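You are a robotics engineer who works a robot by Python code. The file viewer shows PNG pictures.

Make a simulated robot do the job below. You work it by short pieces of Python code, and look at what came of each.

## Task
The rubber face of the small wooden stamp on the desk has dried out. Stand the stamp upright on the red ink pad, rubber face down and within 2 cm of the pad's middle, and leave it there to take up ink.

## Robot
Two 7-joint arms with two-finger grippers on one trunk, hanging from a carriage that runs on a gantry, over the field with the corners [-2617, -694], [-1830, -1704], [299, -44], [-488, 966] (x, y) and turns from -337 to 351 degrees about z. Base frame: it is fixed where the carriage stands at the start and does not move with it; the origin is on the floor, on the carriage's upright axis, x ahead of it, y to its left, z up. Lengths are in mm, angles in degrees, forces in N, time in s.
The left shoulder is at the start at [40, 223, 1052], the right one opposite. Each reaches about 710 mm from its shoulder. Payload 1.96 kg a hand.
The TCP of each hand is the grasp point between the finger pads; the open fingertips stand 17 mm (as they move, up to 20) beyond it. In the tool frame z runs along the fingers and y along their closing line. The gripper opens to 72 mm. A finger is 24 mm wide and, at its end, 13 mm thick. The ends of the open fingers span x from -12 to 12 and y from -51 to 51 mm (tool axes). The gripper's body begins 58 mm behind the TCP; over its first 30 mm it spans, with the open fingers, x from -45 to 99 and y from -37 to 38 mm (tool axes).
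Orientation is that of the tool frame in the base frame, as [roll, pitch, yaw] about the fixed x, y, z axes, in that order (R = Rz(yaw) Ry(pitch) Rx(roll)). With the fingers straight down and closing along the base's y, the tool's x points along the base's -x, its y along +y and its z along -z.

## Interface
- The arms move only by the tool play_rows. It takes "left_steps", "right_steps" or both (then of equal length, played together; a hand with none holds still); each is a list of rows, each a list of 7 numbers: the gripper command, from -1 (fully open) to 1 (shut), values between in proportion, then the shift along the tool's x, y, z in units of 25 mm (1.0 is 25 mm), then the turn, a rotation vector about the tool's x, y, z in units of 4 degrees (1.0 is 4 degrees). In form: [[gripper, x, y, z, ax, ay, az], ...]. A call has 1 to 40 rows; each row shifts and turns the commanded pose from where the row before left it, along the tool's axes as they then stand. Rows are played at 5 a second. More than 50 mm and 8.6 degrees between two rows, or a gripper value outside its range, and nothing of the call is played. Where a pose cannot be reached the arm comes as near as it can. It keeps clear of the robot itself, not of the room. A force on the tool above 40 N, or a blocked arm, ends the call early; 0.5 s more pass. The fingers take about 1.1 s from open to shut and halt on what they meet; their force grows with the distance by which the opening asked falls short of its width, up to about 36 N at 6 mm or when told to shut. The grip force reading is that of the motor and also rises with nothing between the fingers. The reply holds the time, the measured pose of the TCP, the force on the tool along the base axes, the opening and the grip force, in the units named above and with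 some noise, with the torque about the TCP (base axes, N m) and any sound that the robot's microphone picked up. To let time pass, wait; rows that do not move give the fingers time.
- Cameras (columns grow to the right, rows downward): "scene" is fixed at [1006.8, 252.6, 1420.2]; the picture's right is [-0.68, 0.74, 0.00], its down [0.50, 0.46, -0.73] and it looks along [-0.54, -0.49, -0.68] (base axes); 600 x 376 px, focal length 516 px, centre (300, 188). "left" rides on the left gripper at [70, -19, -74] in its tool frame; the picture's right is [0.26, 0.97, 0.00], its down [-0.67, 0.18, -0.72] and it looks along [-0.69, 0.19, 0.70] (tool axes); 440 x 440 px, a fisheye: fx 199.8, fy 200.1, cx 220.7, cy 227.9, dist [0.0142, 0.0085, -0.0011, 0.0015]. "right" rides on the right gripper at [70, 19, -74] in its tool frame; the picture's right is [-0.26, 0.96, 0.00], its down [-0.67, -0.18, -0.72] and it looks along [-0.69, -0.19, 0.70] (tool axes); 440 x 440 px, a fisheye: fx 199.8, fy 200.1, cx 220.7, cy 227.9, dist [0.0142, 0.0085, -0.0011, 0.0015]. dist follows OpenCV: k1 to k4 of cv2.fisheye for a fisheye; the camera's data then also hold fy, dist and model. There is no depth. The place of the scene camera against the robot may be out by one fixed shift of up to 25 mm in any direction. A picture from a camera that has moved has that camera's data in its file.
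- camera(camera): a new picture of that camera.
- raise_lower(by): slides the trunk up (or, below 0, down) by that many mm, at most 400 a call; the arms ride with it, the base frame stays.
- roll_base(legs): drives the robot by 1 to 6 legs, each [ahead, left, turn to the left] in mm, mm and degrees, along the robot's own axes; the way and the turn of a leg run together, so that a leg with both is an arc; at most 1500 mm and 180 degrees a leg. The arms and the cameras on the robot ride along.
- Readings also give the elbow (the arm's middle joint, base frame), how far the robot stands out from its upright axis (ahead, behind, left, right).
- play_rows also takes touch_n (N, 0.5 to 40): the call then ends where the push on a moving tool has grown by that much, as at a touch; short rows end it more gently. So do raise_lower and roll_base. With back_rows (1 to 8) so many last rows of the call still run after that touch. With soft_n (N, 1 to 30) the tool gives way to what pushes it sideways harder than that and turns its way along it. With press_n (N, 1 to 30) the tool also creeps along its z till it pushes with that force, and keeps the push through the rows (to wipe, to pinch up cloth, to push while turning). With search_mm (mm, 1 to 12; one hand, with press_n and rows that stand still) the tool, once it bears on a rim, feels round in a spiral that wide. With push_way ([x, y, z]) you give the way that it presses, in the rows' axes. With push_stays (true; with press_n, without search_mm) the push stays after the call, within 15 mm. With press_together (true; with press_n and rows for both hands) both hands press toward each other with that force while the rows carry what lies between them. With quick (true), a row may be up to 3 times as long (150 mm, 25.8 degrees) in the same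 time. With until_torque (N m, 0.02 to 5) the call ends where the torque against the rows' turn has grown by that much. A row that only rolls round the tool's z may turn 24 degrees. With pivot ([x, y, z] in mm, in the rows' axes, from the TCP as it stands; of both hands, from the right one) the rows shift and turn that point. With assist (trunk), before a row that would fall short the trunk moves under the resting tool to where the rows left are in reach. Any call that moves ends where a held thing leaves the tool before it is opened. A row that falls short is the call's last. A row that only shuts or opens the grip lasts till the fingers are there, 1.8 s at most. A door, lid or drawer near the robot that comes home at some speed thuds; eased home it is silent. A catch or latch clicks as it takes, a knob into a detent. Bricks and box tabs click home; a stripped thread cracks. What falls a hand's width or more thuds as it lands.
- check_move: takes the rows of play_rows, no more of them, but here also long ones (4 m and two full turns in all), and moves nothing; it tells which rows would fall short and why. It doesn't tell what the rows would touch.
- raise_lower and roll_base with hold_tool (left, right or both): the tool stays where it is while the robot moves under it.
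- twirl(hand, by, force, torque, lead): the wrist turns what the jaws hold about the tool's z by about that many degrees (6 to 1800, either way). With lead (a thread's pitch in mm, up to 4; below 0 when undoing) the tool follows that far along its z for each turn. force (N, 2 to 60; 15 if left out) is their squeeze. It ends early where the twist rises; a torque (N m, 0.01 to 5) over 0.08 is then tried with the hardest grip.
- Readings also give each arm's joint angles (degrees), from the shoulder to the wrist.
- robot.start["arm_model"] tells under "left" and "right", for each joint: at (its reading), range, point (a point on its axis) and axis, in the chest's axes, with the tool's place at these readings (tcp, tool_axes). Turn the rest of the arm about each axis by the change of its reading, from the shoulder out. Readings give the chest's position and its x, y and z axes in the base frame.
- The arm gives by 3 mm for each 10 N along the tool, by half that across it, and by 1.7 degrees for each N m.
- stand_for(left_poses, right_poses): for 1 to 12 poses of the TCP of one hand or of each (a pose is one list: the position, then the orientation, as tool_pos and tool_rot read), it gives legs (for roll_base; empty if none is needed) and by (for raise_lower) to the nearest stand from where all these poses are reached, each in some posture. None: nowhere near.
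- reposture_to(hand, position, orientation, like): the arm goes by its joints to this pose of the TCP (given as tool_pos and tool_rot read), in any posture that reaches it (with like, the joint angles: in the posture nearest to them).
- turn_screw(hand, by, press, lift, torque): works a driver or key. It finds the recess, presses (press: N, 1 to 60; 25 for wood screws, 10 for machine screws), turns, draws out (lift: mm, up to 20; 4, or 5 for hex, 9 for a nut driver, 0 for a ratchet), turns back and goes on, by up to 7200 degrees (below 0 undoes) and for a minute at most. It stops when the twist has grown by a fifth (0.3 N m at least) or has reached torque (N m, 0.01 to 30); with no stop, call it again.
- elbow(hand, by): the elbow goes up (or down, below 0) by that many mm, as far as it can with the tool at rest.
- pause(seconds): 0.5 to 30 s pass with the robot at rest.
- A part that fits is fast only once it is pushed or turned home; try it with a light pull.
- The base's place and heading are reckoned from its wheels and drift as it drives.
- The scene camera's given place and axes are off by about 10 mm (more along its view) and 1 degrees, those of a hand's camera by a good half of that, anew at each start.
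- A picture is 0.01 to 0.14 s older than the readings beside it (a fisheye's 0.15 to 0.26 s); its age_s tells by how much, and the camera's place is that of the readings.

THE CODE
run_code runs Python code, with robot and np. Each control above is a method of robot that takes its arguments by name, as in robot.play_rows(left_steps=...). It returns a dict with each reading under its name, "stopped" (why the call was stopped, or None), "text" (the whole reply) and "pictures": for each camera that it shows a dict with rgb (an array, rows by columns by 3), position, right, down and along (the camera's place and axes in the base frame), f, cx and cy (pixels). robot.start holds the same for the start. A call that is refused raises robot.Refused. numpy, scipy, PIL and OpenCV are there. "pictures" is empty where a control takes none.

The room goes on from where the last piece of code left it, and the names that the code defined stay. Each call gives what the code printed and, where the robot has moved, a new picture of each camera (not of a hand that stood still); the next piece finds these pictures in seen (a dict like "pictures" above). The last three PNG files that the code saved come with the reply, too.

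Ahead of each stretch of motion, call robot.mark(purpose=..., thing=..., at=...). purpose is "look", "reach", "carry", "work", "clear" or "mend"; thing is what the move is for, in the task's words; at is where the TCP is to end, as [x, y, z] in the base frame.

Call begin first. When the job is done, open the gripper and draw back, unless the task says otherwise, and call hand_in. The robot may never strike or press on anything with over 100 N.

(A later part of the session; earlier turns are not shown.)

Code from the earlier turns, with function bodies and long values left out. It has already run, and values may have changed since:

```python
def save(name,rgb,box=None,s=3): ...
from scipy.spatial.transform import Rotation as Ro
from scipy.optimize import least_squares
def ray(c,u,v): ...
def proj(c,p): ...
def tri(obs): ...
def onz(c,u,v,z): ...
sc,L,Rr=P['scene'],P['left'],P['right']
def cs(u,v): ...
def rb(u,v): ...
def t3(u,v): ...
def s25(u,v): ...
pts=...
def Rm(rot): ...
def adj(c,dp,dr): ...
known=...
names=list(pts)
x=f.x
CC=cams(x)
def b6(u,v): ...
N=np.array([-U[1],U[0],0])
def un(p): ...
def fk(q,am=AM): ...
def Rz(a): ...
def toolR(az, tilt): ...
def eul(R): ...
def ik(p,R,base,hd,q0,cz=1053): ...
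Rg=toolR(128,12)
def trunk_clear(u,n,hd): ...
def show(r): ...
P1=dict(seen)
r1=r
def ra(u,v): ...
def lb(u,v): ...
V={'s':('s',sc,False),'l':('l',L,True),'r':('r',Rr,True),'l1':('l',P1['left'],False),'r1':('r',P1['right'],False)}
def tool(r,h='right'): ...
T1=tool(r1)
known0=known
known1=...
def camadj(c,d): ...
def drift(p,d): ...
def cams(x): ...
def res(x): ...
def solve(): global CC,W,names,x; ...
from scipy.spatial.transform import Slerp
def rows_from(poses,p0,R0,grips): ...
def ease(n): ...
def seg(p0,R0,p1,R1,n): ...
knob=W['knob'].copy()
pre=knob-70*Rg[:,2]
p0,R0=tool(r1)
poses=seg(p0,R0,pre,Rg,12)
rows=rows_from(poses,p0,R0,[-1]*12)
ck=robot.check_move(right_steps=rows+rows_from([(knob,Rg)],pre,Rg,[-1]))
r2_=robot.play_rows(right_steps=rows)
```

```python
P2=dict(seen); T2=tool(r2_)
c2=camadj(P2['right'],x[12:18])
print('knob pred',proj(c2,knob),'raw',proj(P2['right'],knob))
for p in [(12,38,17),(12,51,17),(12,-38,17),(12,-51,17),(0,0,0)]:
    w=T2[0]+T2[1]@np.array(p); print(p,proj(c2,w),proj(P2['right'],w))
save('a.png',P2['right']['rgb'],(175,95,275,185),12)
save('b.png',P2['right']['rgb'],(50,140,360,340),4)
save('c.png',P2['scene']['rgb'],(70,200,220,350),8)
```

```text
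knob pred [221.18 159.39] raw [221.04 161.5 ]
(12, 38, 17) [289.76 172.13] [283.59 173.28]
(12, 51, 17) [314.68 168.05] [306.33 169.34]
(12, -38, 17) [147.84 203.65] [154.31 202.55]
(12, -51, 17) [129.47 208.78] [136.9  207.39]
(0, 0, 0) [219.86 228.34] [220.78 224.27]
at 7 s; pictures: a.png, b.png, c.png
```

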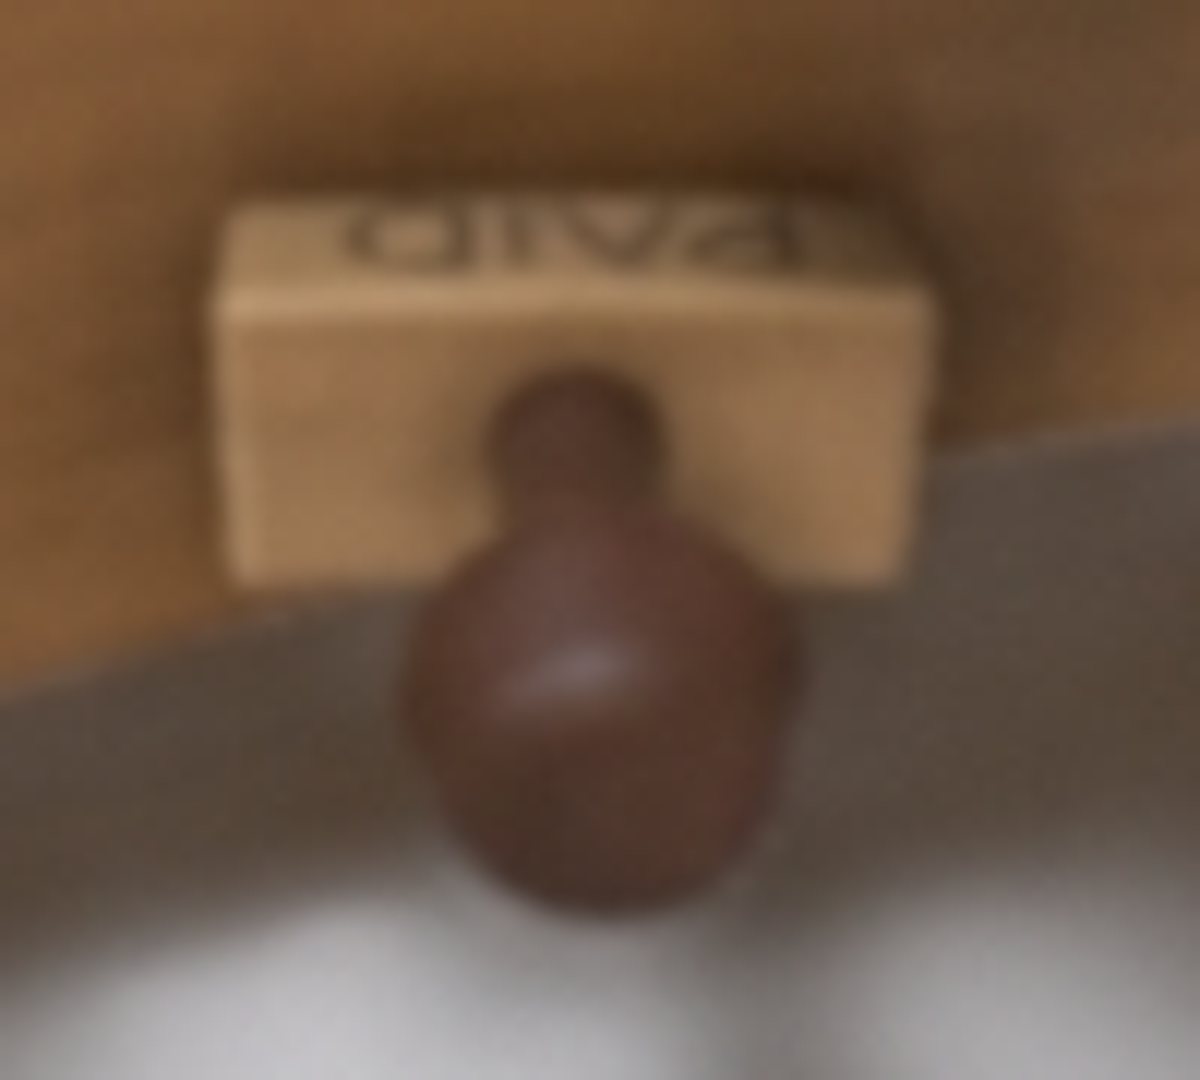

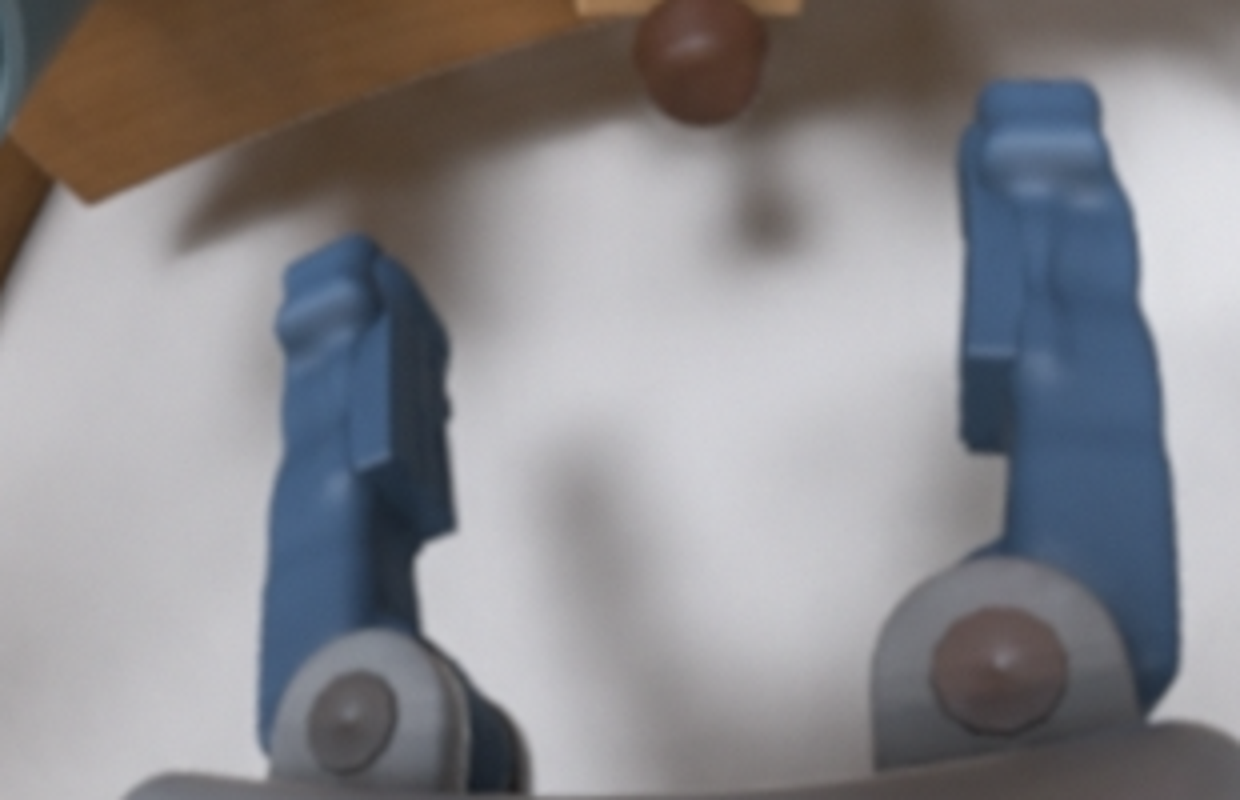

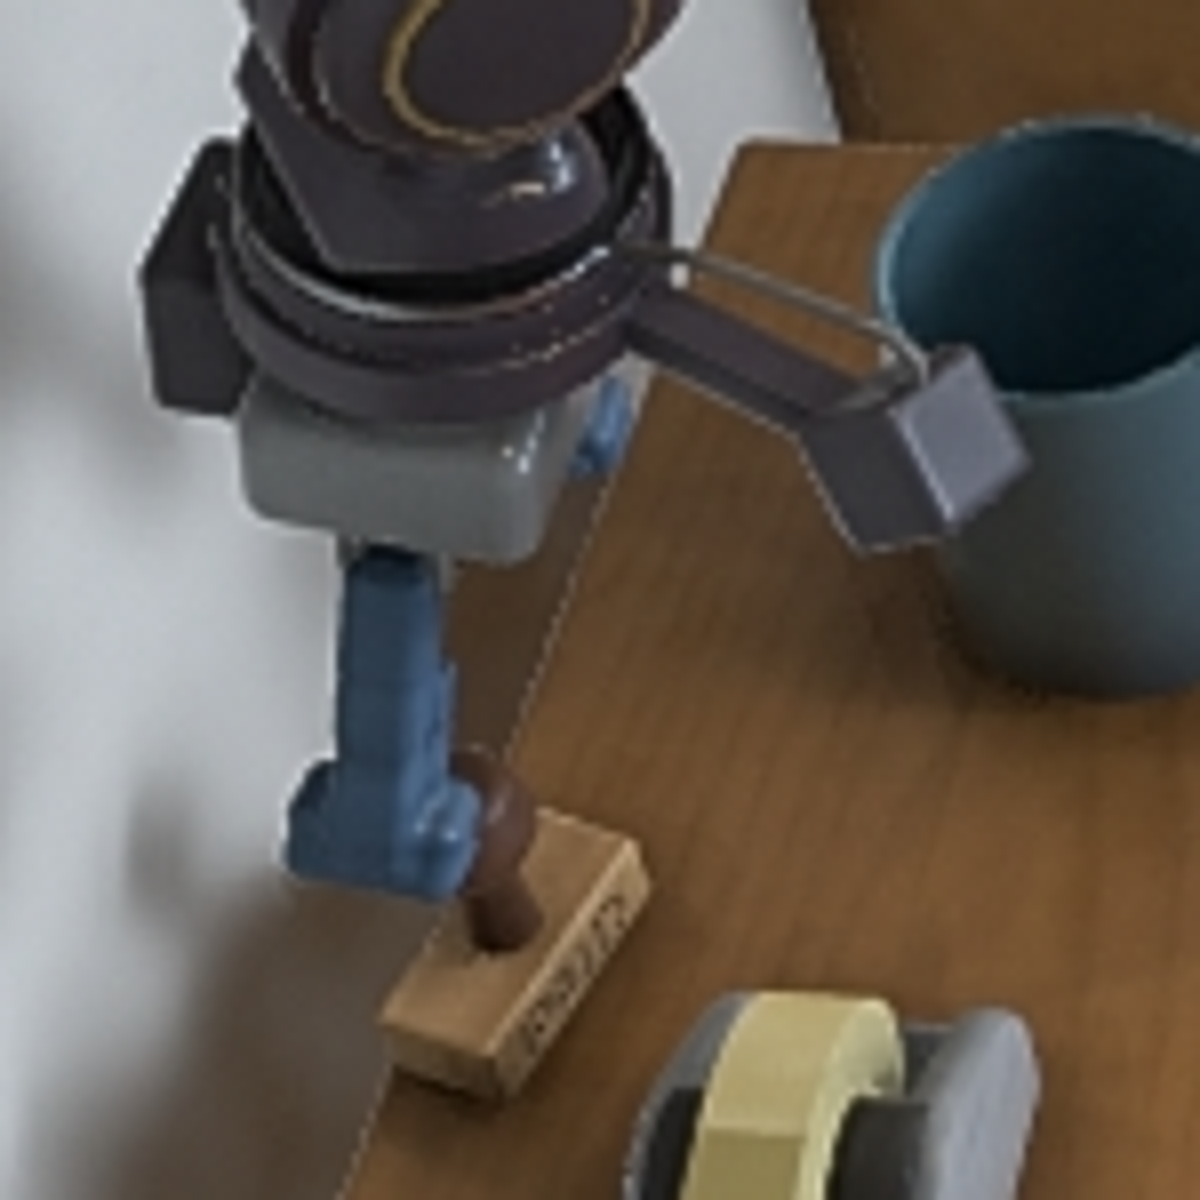

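```python
def a12(u,v): return (175+u/12,95+v/12)
def b4(u,v): return (50+u/4,140+v/4)
def c8(u,v): return (70+u/8,200+v/8)
V['r2']=('r',P2['right'],False)
pts['knob']['r2']=a12(603,708)
pts['deskW']['r2']=b4(90,205)
pts['blkR'].update(r2=a12(218,296),s=c8(634,843)); pts['blkN'].update(r2=a12(933,296),s=c8(492,1060)); pts['blkF'].update(r2=a12(235,586),s=c8(545,808))
pts['blkL']=dict(s=c8(382,1021),r2=a12(903,585))
known2=[(T2[0]+T2[1]@np.array([-12,51,15]),c8(283,868)),(T2[0]+T2[1]@np.array([12,51,15]),c8(440,900))]
tips=[((12,38,18),b4(978,84)),((12,51,15),b4(1098,82)),((12,-38,18),b4(368,232)),((12,-51,15),b4(283,268))]
NP=26
def cams(x):
    o={}
    for k,(w,c,old) in V.items():
        i='slr'.index(w); c=camadj(c,x[6*i:6*i+6]); c['f']=c['f']*(1+x[23+i]/100)
        if 'fy' in c: c['fy']=c['fy']*(1+x[23+i]/100)
        if old:
            d=x[20:23]; c=adj(c,drift(c['position'],d)-c['position'],[0,0,d[2]])
        o[k]=c
    return o
tipsd=5
def res(x):
    c=cams(x); r=[]
    r+=list(x[0:3]/[14,14,20])+list(x[3:6]/0.7)+list(x[6:9]/[4,4,8])+list(x[9:12]/0.5)+list(x[12:15]/[4,4,8])+list(x[15:18]/0.5)+list(x[20:23]/[4,4,0.4])+[(x[18]-740)/4]+list(x[23:26]/1.0)
    zb=[]
    for j,n in enumerate(names):
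        p=x[NP+3*j:NP+3+3*j]
        for k,uv in pts[n].items(): r+=list((proj(c[k],p)-uv)/(1.2 if k=='r2' else 0.7))
        if n[:4] in('slip','desk'): r.append((p[2]-x[18])/0.5)
        if n[:3]=='pad': r.append((p[2]-x[19])/0.5)
        if n[:3]=='blk': zb.append(p[2])
    r+=list((np.array(zb)-np.mean(zb))/0.5)
    for p,uv in known0: r+=list((proj(c['s'],drift(p,x[20:23]))-uv)/1.5)
    for p,uv in known1+known2: r+=list((proj(c['s'],p)-uv)/1.5)
    for p,uv in tips: r+=list((proj(c['r2'],T2[0]+T2[1]@np.array(p))-uv)/tipsd)
    return np.array(r)
def solve(verbose=True):
    global names,x,CC,W
    names=list(pts)
    x0=np.concatenate([np.zeros(18),[740,752,0,0,0,0,0,0]]+[tri([(V[k][1],*v) for k,v in pts[n].items()])[0] for n in names])
    f=least_squares(res,x0,loss='soft_l1',f_scale=1.5); x=f.x; CC=cams(x)
    cov=np.linalg.inv(f.jac.T@f.jac); sd=np.sqrt(np.diag(cov))
    print('cost',f.cost,len(f.fun)-len(x)); print(x[:18].reshape(3,6),x[18:NP])
    W={n:x[NP+3*j:NP+3+3*j] for j,n in enumerate(names)}
    for j,n in enumerate(names):
        if verbose or n=='knob': print(n,W[n],sd[NP+3*j:NP+3+3*j],{k:np.round(proj(CC[k],W[n])-uv,1).tolist() for k,uv in pts[n].items()})
    print('tips',[np.round(proj(CC['r2'],T2[0]+T2[1]@np.array(p))-uv,1).tolist() for p,uv in tips])
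    print('scene tips',[np.round(proj(CC['s'],p)-uv,1).tolist() for p,uv in known1+known2])
    print('knob in tool',T2[1].T@(W['knob']-T2[0]))
tipsd=50;solve(False)
tipsd=3;solve()
```

```text
cost 30.69780753445595 101
[[  1.84  -5.55 -20.34   0.01  -0.42   0.51]
 [  0.24   0.52  16.91  -0.09  -0.37  -0.45]
 [  0.28   1.06  10.8   -0.03   0.08  -0.52]] [737.64 749.54   2.99  -1.93  -0.08  -0.69   0.19   0.51]
knob [ 866.22 -231.08  793.43] [1.12 1.68 2.45] {'s': [0.1, 0.1], 'l': [0.4, 0.1], 'r': [-0.1, 0.2], 'r1': [0.3, 0.2], 'l1': [0.3, -1.0], 'r2': [-0.1, 1.0]}
tips [[-4.9, 3.7], [-8.0, 3.2], [5.7, -1.8], [6.7, -2.1]]
scene tips [[-0.8, -0.3], [2.2, 0.8], [2.0, -0.4], [0.3, -1.3]]
knob in tool [-0.41  3.3  70.93]
cost 34.90772703636168 101
[[  1.78  -5.74 -19.51  -0.02  -0.46   0.58]
 [ -0.48  -0.19  17.76  -0.06  -0.45  -0.45]
 [  0.38   0.    17.11  -0.07  -0.09  -0.52]] [736.72 748.46   3.48  -1.63  -0.09  -0.68   0.2   -0.73]
slipA [426.62  13.97 736.73] [2.38 2.25 1.68] {'s': [-0.4, 0.2], 'l': [0.0, 0.0], 'r': [0.3, -0.3]}
slipB [526.54  93.06 736.95] [2.19 1.95 1.7 ] {'s': [-0.0, 0.4], 'l': [0.1, -0.3], 'r': [-0.4, -0.3], 'l1': [-0.1, 0.1]}
slipC [478.78 152.46 736.77] [2.51 2.2  1.7 ] {'s': [0.2, 0.2], 'l': [0.2, -0.1], 'l1': [-0.5, -0.2]}
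slipD [379.48  73.83 736.74] [2.78 2.48 1.71] {'s': [-0.2, -0.0], 'l': [0.1, -0.0]}
deskW [ 701.87 -389.02  736.51] [1.55 2.04 1.68] {'s': [0.4, 0.0], 'l': [0.2, 0.3], 'r': [-0.5, 0.8], 'r1': [0.5, 0.0], 'r2': [-0.7, 1.8]}
deskF [285.13 139.2  736.55] [3.45 2.94 1.72] {'s': [0.1, -1.2], 'l': [0.1, 0.4]}
pad1 [ 516.51 -111.18  748.37] [1.95 1.88 1.7 ] {'s': [0.3, 0.1], 'r': [-0.0, -0.3], 'l': [-0.5, 0.6]}
pad2 [479.15 -31.47 748.56] [2.19 2.09 1.72] {'s': [-0.0, 0.3], 'r': [-0.1, -0.2]}
pad3 [529.89  -6.93 748.34] [1.98 1.85 1.73] {'s': [0.1, -0.3], 'r': [-0.0, 0.5], 'l1': [0.1, -0.1]}
pad4 [568.54 -85.45 748.57] [1.76 1.78 1.72] {'s': [-0.8, -0.0], 'r': [0.1, -0.5], 'l1': [0.4, 0.1]}
knob [ 866.33 -232.2   792.8 ] [0.9  1.34 1.98] {'s': [0.2, 0.1], 'l': [0.4, 0.2], 'r': [-0.2, 0.2], 'r1': [0.2, 0.3], 'l1': [0.3, -0.9], 'r2': [-0.1, 0.7]}
pinkA [751.28  -6.92 745.34] [1.46 1.36 2.22] {'s': [0.6, 0.3], 'r': [-0.7, -0.1], 'r1': [0.3, 0.0], 'l1': [-0.9, 0.1]}
pinkB [800.69 -67.25 747.67] [1.28 1.28 2.32] {'s': [-0.3, -0.2], 'r1': [0.3, 0.3], 'l1': [0.3, -0.4]}
blkR [ 838.71 -231.26  755.83] [1.03 1.34 2.06] {'s': [0.5, 0.1], 'r1': [0.0, 1.0], 'l1': [-1.7, 0.9], 'r2': [-0.9, -0.4]}
blkF [ 848.46 -253.6   756.23] [1.1  1.53 2.06] {'s': [-1.9, 0.2], 'r1': [0.2, -1.0], 'l1': [0.2, -1.0], 'r2': [0.2, -0.5]}
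blkN [ 885.42 -212.15  756.  ] [0.99 1.26 2.05] {'s': [-0.2, -0.2], 'r1': [0.1, -0.1], 'r2': [0.1, -0.2]}
mugrim [ 719.71 -226.02  831.31] [1.11 1.21 1.83] {'s': [-0.4, 0.0], 'r1': [0.1, -0.3], 'r': [0.2, -0.1]}
blkL [ 895.   -234.69  756.07] [1.08 1.55 2.06] {'s': [-0.3, -0.0], 'r2': [-0.3, -0.7]}
tips [[-0.8, 2.4], [-2.6, 2.0], [2.8, -1.3], [3.2, -1.2]]
scene tips [[-0.6, -0.4], [2.3, 0.8], [2.4, -0.3], [0.7, -1.1]]
knob in tool [-1.21  2.69 71.75]
at 7 s; pictures: none, as the robot has not moved
```

```python
grasp=np.array([866.6,-232.2,791.0])
robot.mark(purpose="reach",thing="small wooden stamp",at=[float(v) for v in grasp])
poses=seg(pre,Rg,grasp,Rg,7)
rows=rows_from(poses,pre,Rg,[-0.45]*7)+[[-0.45,0,0,0,0,0,0],[1,0,0,0,0,0,0]]
r3=robot.play_rows(right_steps=rows); show(r3)
```

```text
stopped None
time_s 9.7
right_tool_pos [866.7, -232.1, 788.7]
right_tool_rot [-180.0, 12.1, 128.1]
right_wrist_force [0.1, 0.4, 0.2]
right_moment [0.03, 0.01, 0.02]
right_width 16.7
right_finger_force 35.0
right_joint angles [90.0, 3.9, 8.1, 39.2, 24.7, -41.4, 39.4]
right_elbow [618.6, -217.7, 1107.8]
left_tool_pos [613.6, 127.2, 1022.3]
robot x, y, heading [284.6, -42.3, 9.7]
chest position [284.3, -37.9, 1137.7]
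EXTRA left_mean force [0.33, -0.02, 0.09]
EXTRA right_mean force [0.23, -0.08, -0.04]
EXTRA right joints allow a turn about the tool's z of [150.0, -280.0]
at 10 s; pictures: scene, right
```

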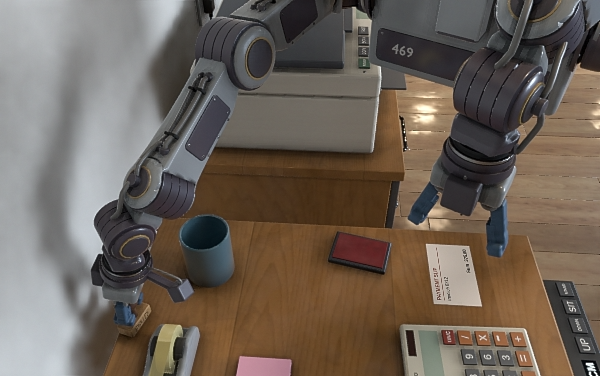

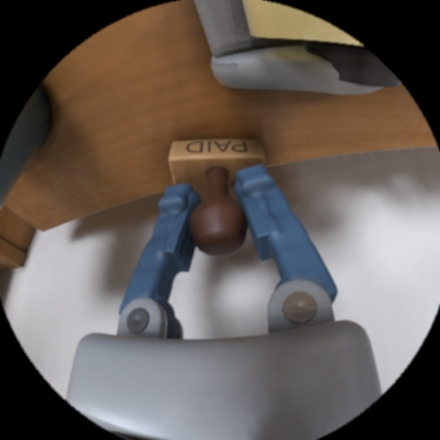

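```python
P3=dict(seen); T3=tool(r3)
def rcam(c):
    c=camadj(c,x[12:18]); c['f']*=1+x[25]/100; c['fy']*=1+x[25]/100; return c
c3=rcam(P3['right'])
for n in('knob','blkR','blkN','blkF','blkL','deskW'): print(n,proj(c3,W[n]))
save('a.png',P3['right']['rgb'],(140,120,310,290),7)
save('b.png',P3['scene']['rgb'],(80,240,200,360),9)
```

```text
knob [220.43 225.23]
blkR [167.57 153.31]
blkN [266.63 151.97]
blkF [175.47 187.  ]
blkL [259.73 185.12]
deskW [ 41.45 229.97]
at 10 s; pictures: a.png, b.png
```

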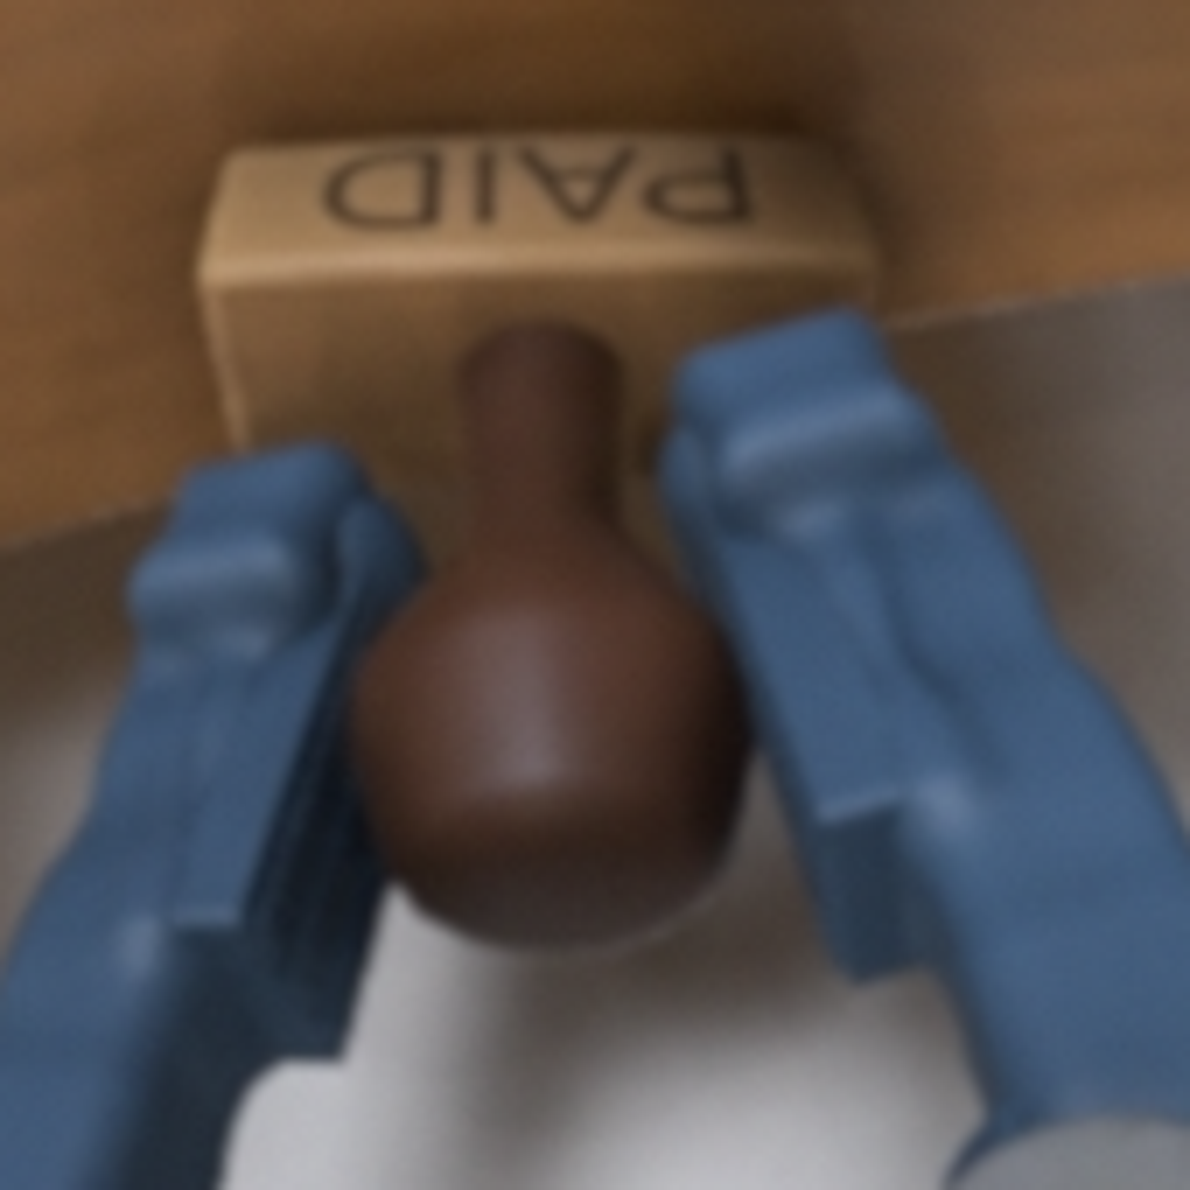

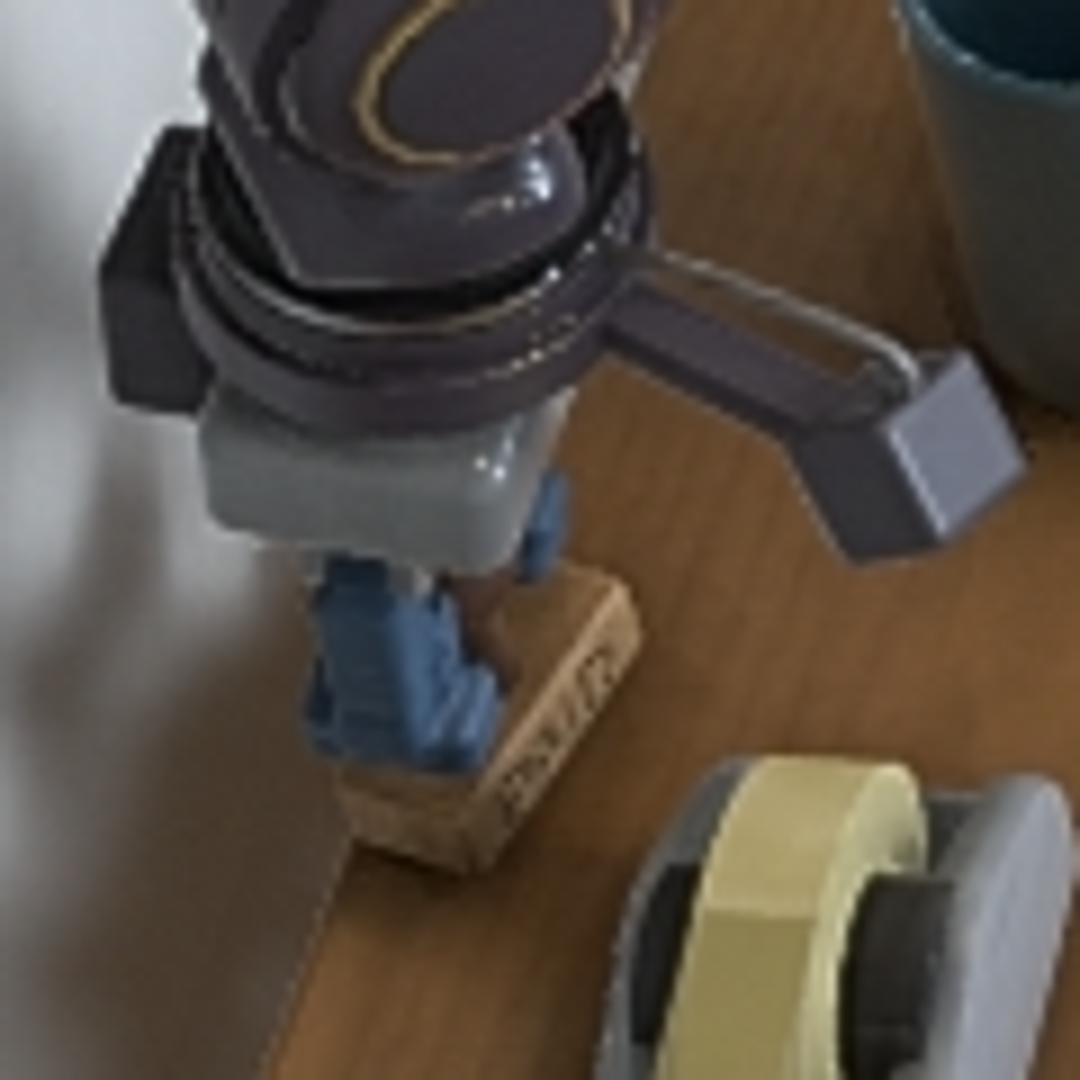

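```python
pad=np.mean([W['pad%d'%i] for i in(1,2,3,4)],axis=0); zd=x[18]
hover=np.array([pad[0],pad[1],pad[2]+(788.7-zd)+26]); AZ=221.5
B=[grasp,grasp+np.array([-10,14,190]),hover+np.array([50,-5,140]),hover]
t=np.linspace(0,1,400)[:,None]
cur=(1-t)**3*B[0]+3*t*(1-t)**2*B[1]+3*t*t*(1-t)*B[2]+t**3*B[3]
sl=np.concatenate([[0],np.cumsum(np.linalg.norm(np.diff(cur,axis=0),axis=1))]); print('len',sl[-1])
n=24; poses=[]
for i,s in enumerate(ease(n)):
    p=np.array([np.interp(s*sl[-1],sl,cur[:,k]) for k in range(3)])
    a=np.clip(((i+1)/n-0.2)/0.78,0,1); a=a*a*(3-2*a)
    poses.append((p,toolR(128+(AZ-128)*a,12)))
carry=rows_from(poses,grasp,Rg,[1]*n)
print('max step',np.max(np.linalg.norm(np.array(carry)[:,1:4],axis=1))*25,np.max(np.linalg.norm(np.array(carry)[:,4:],axis=1))*4)
body=[T3[1].T@(np.array([W[k][0],W[k][1],zd])-T3[0]) for k in('blkR','blkN','blkF','blkL')]+[np.array(v) for v in[(99,38,-58),(99,0,-58),(-45,38,-58),(-45,-38,-58)]]
mug=W['mugrim']
for p,R in poses:
    w=np.array([p+R@b for b in body]); dm=np.hypot(np.maximum(np.linalg.norm(w[:,:2]-mug[:2],axis=1)-42,0),np.maximum(w[:,2]-mug[2],0)).min()
    print(un(p),'mug',round(dm),'wall',round((w@N).min()+778),'stamp bottom',round(w[:4,2].min()),'stamp n max',round((w[:4]@N).max()))
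Rp=poses[-1][1]
print(robot.check_move(right_steps=carry+rows_from([(hover-[0,0,30],Rp)],hover,Rp,[1]))['text'])
```

```text
len 498.4451690328877
max step 31.06548067959541 7.474975276877126
[ 539.94 -716.26  793.51] mug 71 wall 30 stamp bottom 741 stamp n max -698
[ 539.86 -715.36  800.74] mug 71 wall 31 stamp bottom 749 stamp n max -697
[ 539.45 -713.29  812.15] mug 73 wall 33 stamp bottom 760 stamp n max -695
[ 538.36 -709.26  827.08] mug 71 wall 37 stamp bottom 775 stamp n max -691
[ 536.1  -702.31  844.56] mug 65 wall 44 stamp bottom 793 stamp n max -684
[ 532.23 -691.54  863.31] mug 56 wall 54 stamp bottom 811 stamp n max -674
[ 526.44 -676.4   881.76] mug 43 wall 67 stamp bottom 830 stamp n max -660
[ 518.67 -657.01  898.42] mug 32 wall 84 stamp bottom 846 stamp n max -642
[ 509.14 -634.01  912.2 ] mug 32 wall 105 stamp bottom 860 stamp n max -621
[ 498.21 -608.33  922.53] mug 39 wall 128 stamp bottom 871 stamp n max -596
[ 486.26 -580.94  929.22] mug 46 wall 152 stamp bottom 877 stamp n max -566
[ 473.67 -552.71  932.33] mug 51 wall 178 stamp bottom 880 stamp n max -535
[ 460.76 -524.46  931.99] mug 60 wall 205 stamp bottom 880 stamp n max -504
[ 447.85 -496.91  928.4 ] mug 74 wall 232 stamp bottom 876 stamp n max -475
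[ 435.25 -470.76  921.81] mug 92 wall 258 stamp bottom 870 stamp n max -447
[ 423.25 -446.68  912.48] mug 110 wall 282 stamp bottom 860 stamp n max -421
[ 412.16 -425.33  900.83] mug 129 wall 305 stamp bottom 849 stamp n max -399
[ 402.29 -407.27  887.41] mug 146 wall 325 stamp bottom 835 stamp n max -380
[ 393.91 -392.92  873.02] mug 161 wall 342 stamp bottom 821 stamp n max -366
[ 387.22 -382.4   858.75] mug 172 wall 355 stamp bottom 807 stamp n max -355
[ 382.25 -375.41  845.85] mug 180 wall 364 stamp bottom 794 stamp n max -348
[ 378.9  -371.29  835.53] mug 185 wall 370 stamp bottom 784 stamp n max -344
[ 376.99 -369.23  828.81] mug 186 wall 373 stamp bottom 777 stamp n max -342
[ 376.37 -368.61  826.44] mug 186 wall 373 stamp bottom 774 stamp n max -342
every row is in reach
at 10 s; pictures: scene
```

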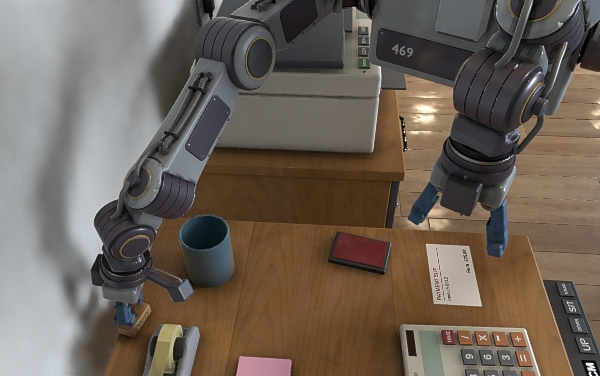

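```python
robot.mark(purpose="carry",thing="small wooden stamp to the red ink pad",at=[float(v) for v in hover-[0,0,26]])
r4=robot.play_rows(right_steps=carry); show(r4); print(hover,eul(Rp))
```

```text
stopped stopped in row 18 (right hand): the held thing left the tool; the commanded pose is now the measured one
time_s 13.7
right_tool_pos [610.3, -93.4, 912.9]
right_tool_rot [179.8, 12.2, -172.9]
right_wrist_force [0.6, 0.7, -0.2]
right_moment [0.02, 0.02, 0.0]
right_width 0.0
right_finger_force 34.9
right_joint angles [142.9, -1.8, 32.8, 132.1, 23.6, -2.9, 25.4]
right_elbow [527.2, -194.4, 1329.9]
left_tool_pos [613.5, 126.3, 1023.0]
robot x, y, heading [285.1, -39.5, 9.7]
chest position [283.3, -37.7, 1137.2]
EXTRA right joints allow a turn about the tool's z of [150.0, -200.0]
EXTRA heard thud
EXTRA stopped in row 18 (right hand) the held thing left the tool; the commanded pose is now the measured one
[523.52 -58.75 826.44] [-180.    12.  -138.5]
at 14 s; pictures: scene, right
```

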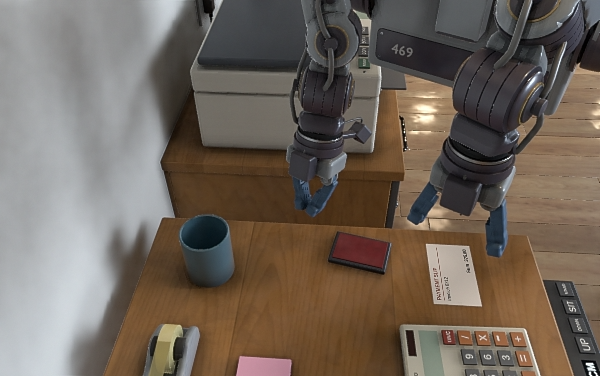

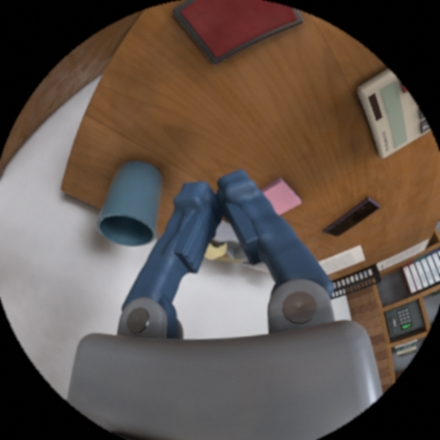

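```python
print(r4['text'])
P4={k:robot.camera(camera=k)['pictures'][k] for k in('scene','left','right')}
save('a.png',P4['scene']['rgb'],None,2.5)
save('b.png',P4['left']['rgb'],None,3)
save('c.png',P4['right']['rgb'],None,3)
```

```text
time_s: 13.7
left_tool_pos: [613.5, 126.3, 1023.0]
left_tool_rot: [180.0, -0.1, -170.2]
left_wrist_force: [0.7, -0.4, 0.4]
left_moment: [0.03, -0.01, 0.02]
left_width: 71.9
left_finger_force: 0.0
left_joint angles: [154.7, 3.1, 31.1, 113.4, 21.3, -43.9, 12.5]
left_elbow: [417.6, 213.0, 1363.3]
right_tool_pos: [610.3, -93.4, 912.9]
right_tool_rot: [179.8, 12.2, -172.9]
right_wrist_force: [0.6, 0.7, -0.2]
right_moment: [0.02, 0.02, 0.0]
right_width: 0.0
right_finger_force: 34.9
right_joint angles: [142.9, -1.8, 32.8, 132.1, 23.6, -2.9, 25.4]
right_elbow: [527.2, -194.4, 1329.9]
right joints allow a turn about the tool's z of: [150.0, -200.0]
trunk travel left (down, up): [-460.0, 380.0]
robot x, y, heading: [285.1, -39.5, 9.7]
stands out: [397.0, 94.0, 286.0, 282.0]
chest position: [283.3, -37.7, 1137.2]
chest axes: [[0.9855, 0.17, 0.0002], [-0.17, 0.9855, -0.0003], [-0.0003, 0.0003, 1.0]]
heard: thud
stopped in row 18 (right hand): the held thing left the tool; the commanded pose is now the measured one
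at 14 s; pictures: a.png, b.png, c.png
```

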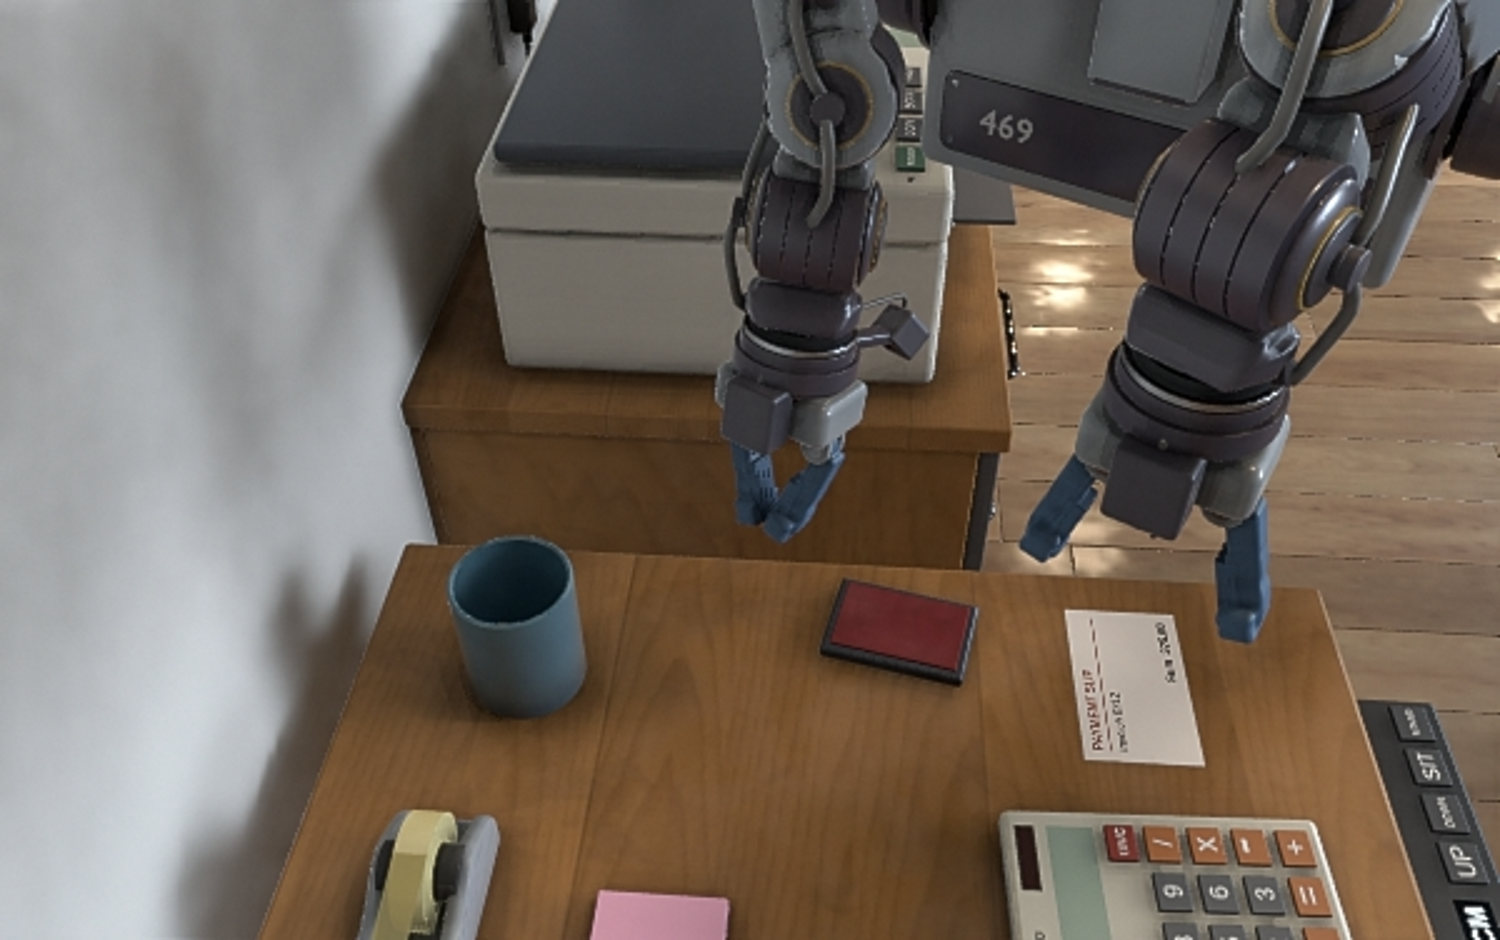

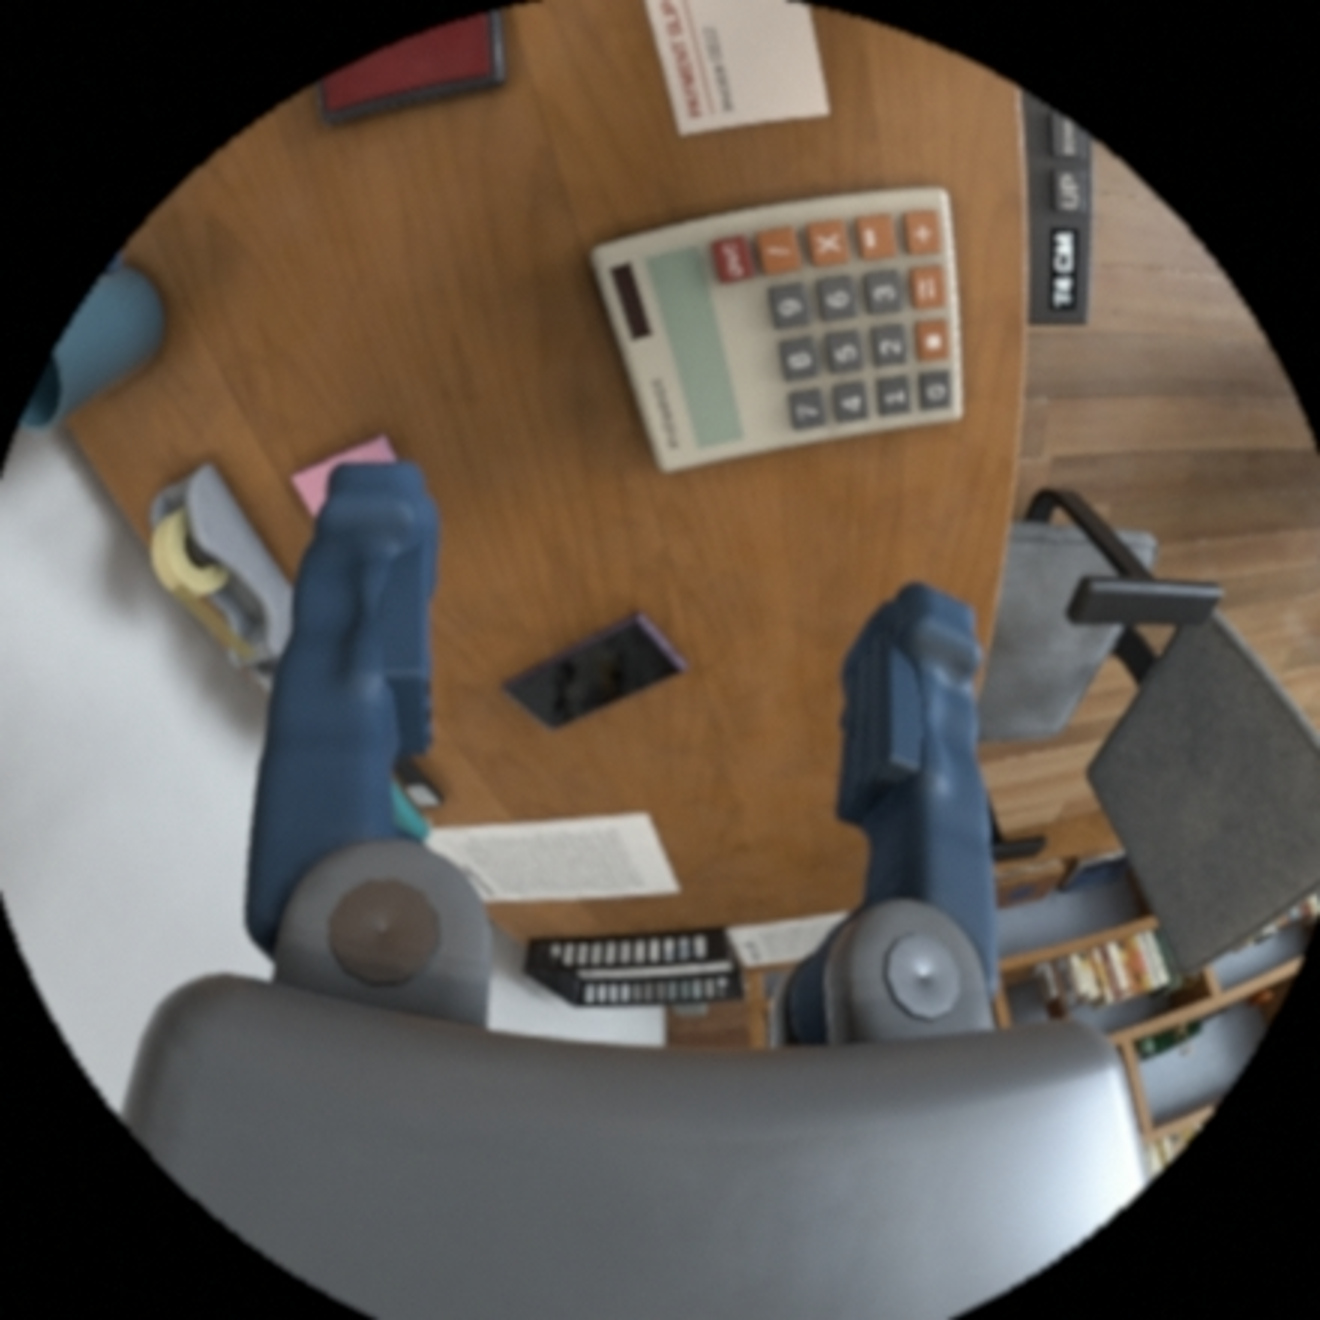

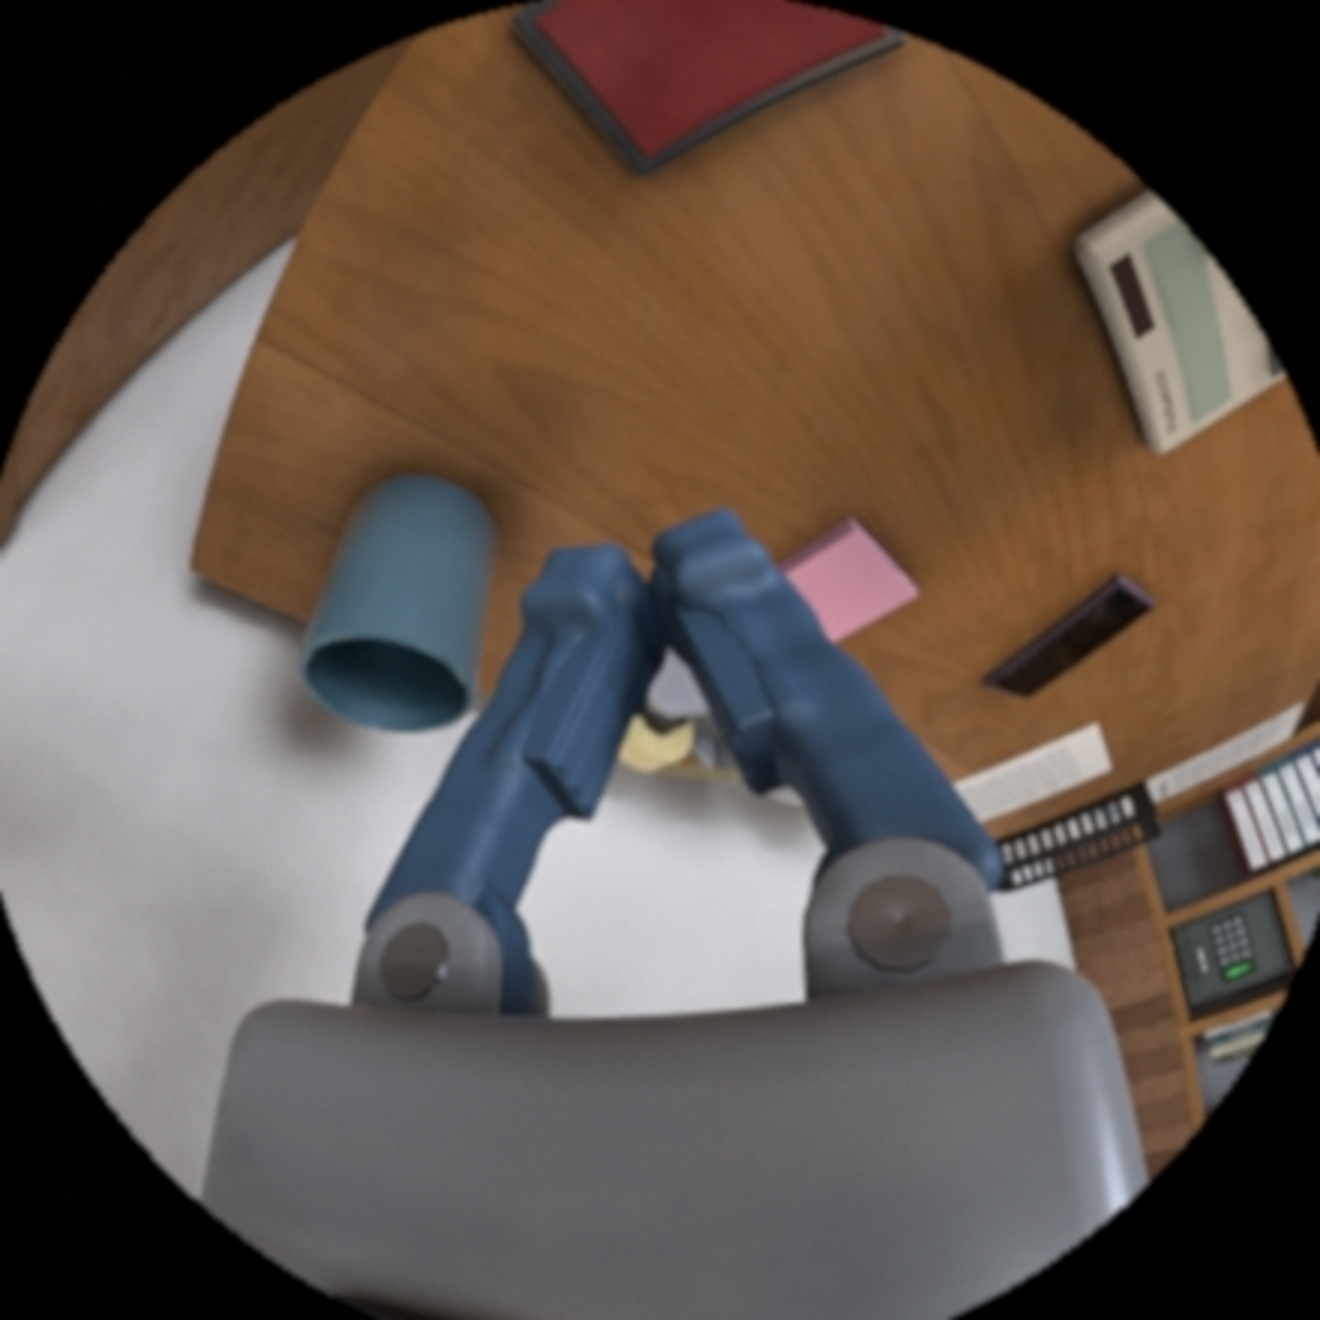

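```python
def avg(k,n=6): return np.mean([robot.camera(camera=k)['pictures'][k]['rgb'].astype(float) for i in range(n)],axis=0)
sA=avg('scene'); rA=avg('right'); lA=avg('left')
def gam(a,g=0.6): return 255*(np.clip(a,0,255)/255)**g
d=np.abs(sA-P1['scene']['rgb'].astype(float)).max(2); d2=np.abs(lA-P1['left']['rgb'].astype(float)).max(2)
im=np.zeros((440,1040)); im[:376,:600]=d*5; im[:,600:]=d2*5
save('a.png',np.clip(im,0,255),None,1.5)
save('b.png',np.hstack([gam(sA[200:300,160:260]),gam(P1['scene']['rgb'][200:300,160:260].astype(float))]),None,7)
save('c.png',gam(rA,0.7),(40,130,200,270),8)
```

```text
at 14 s; pictures: a.png, b.png, c.png
```

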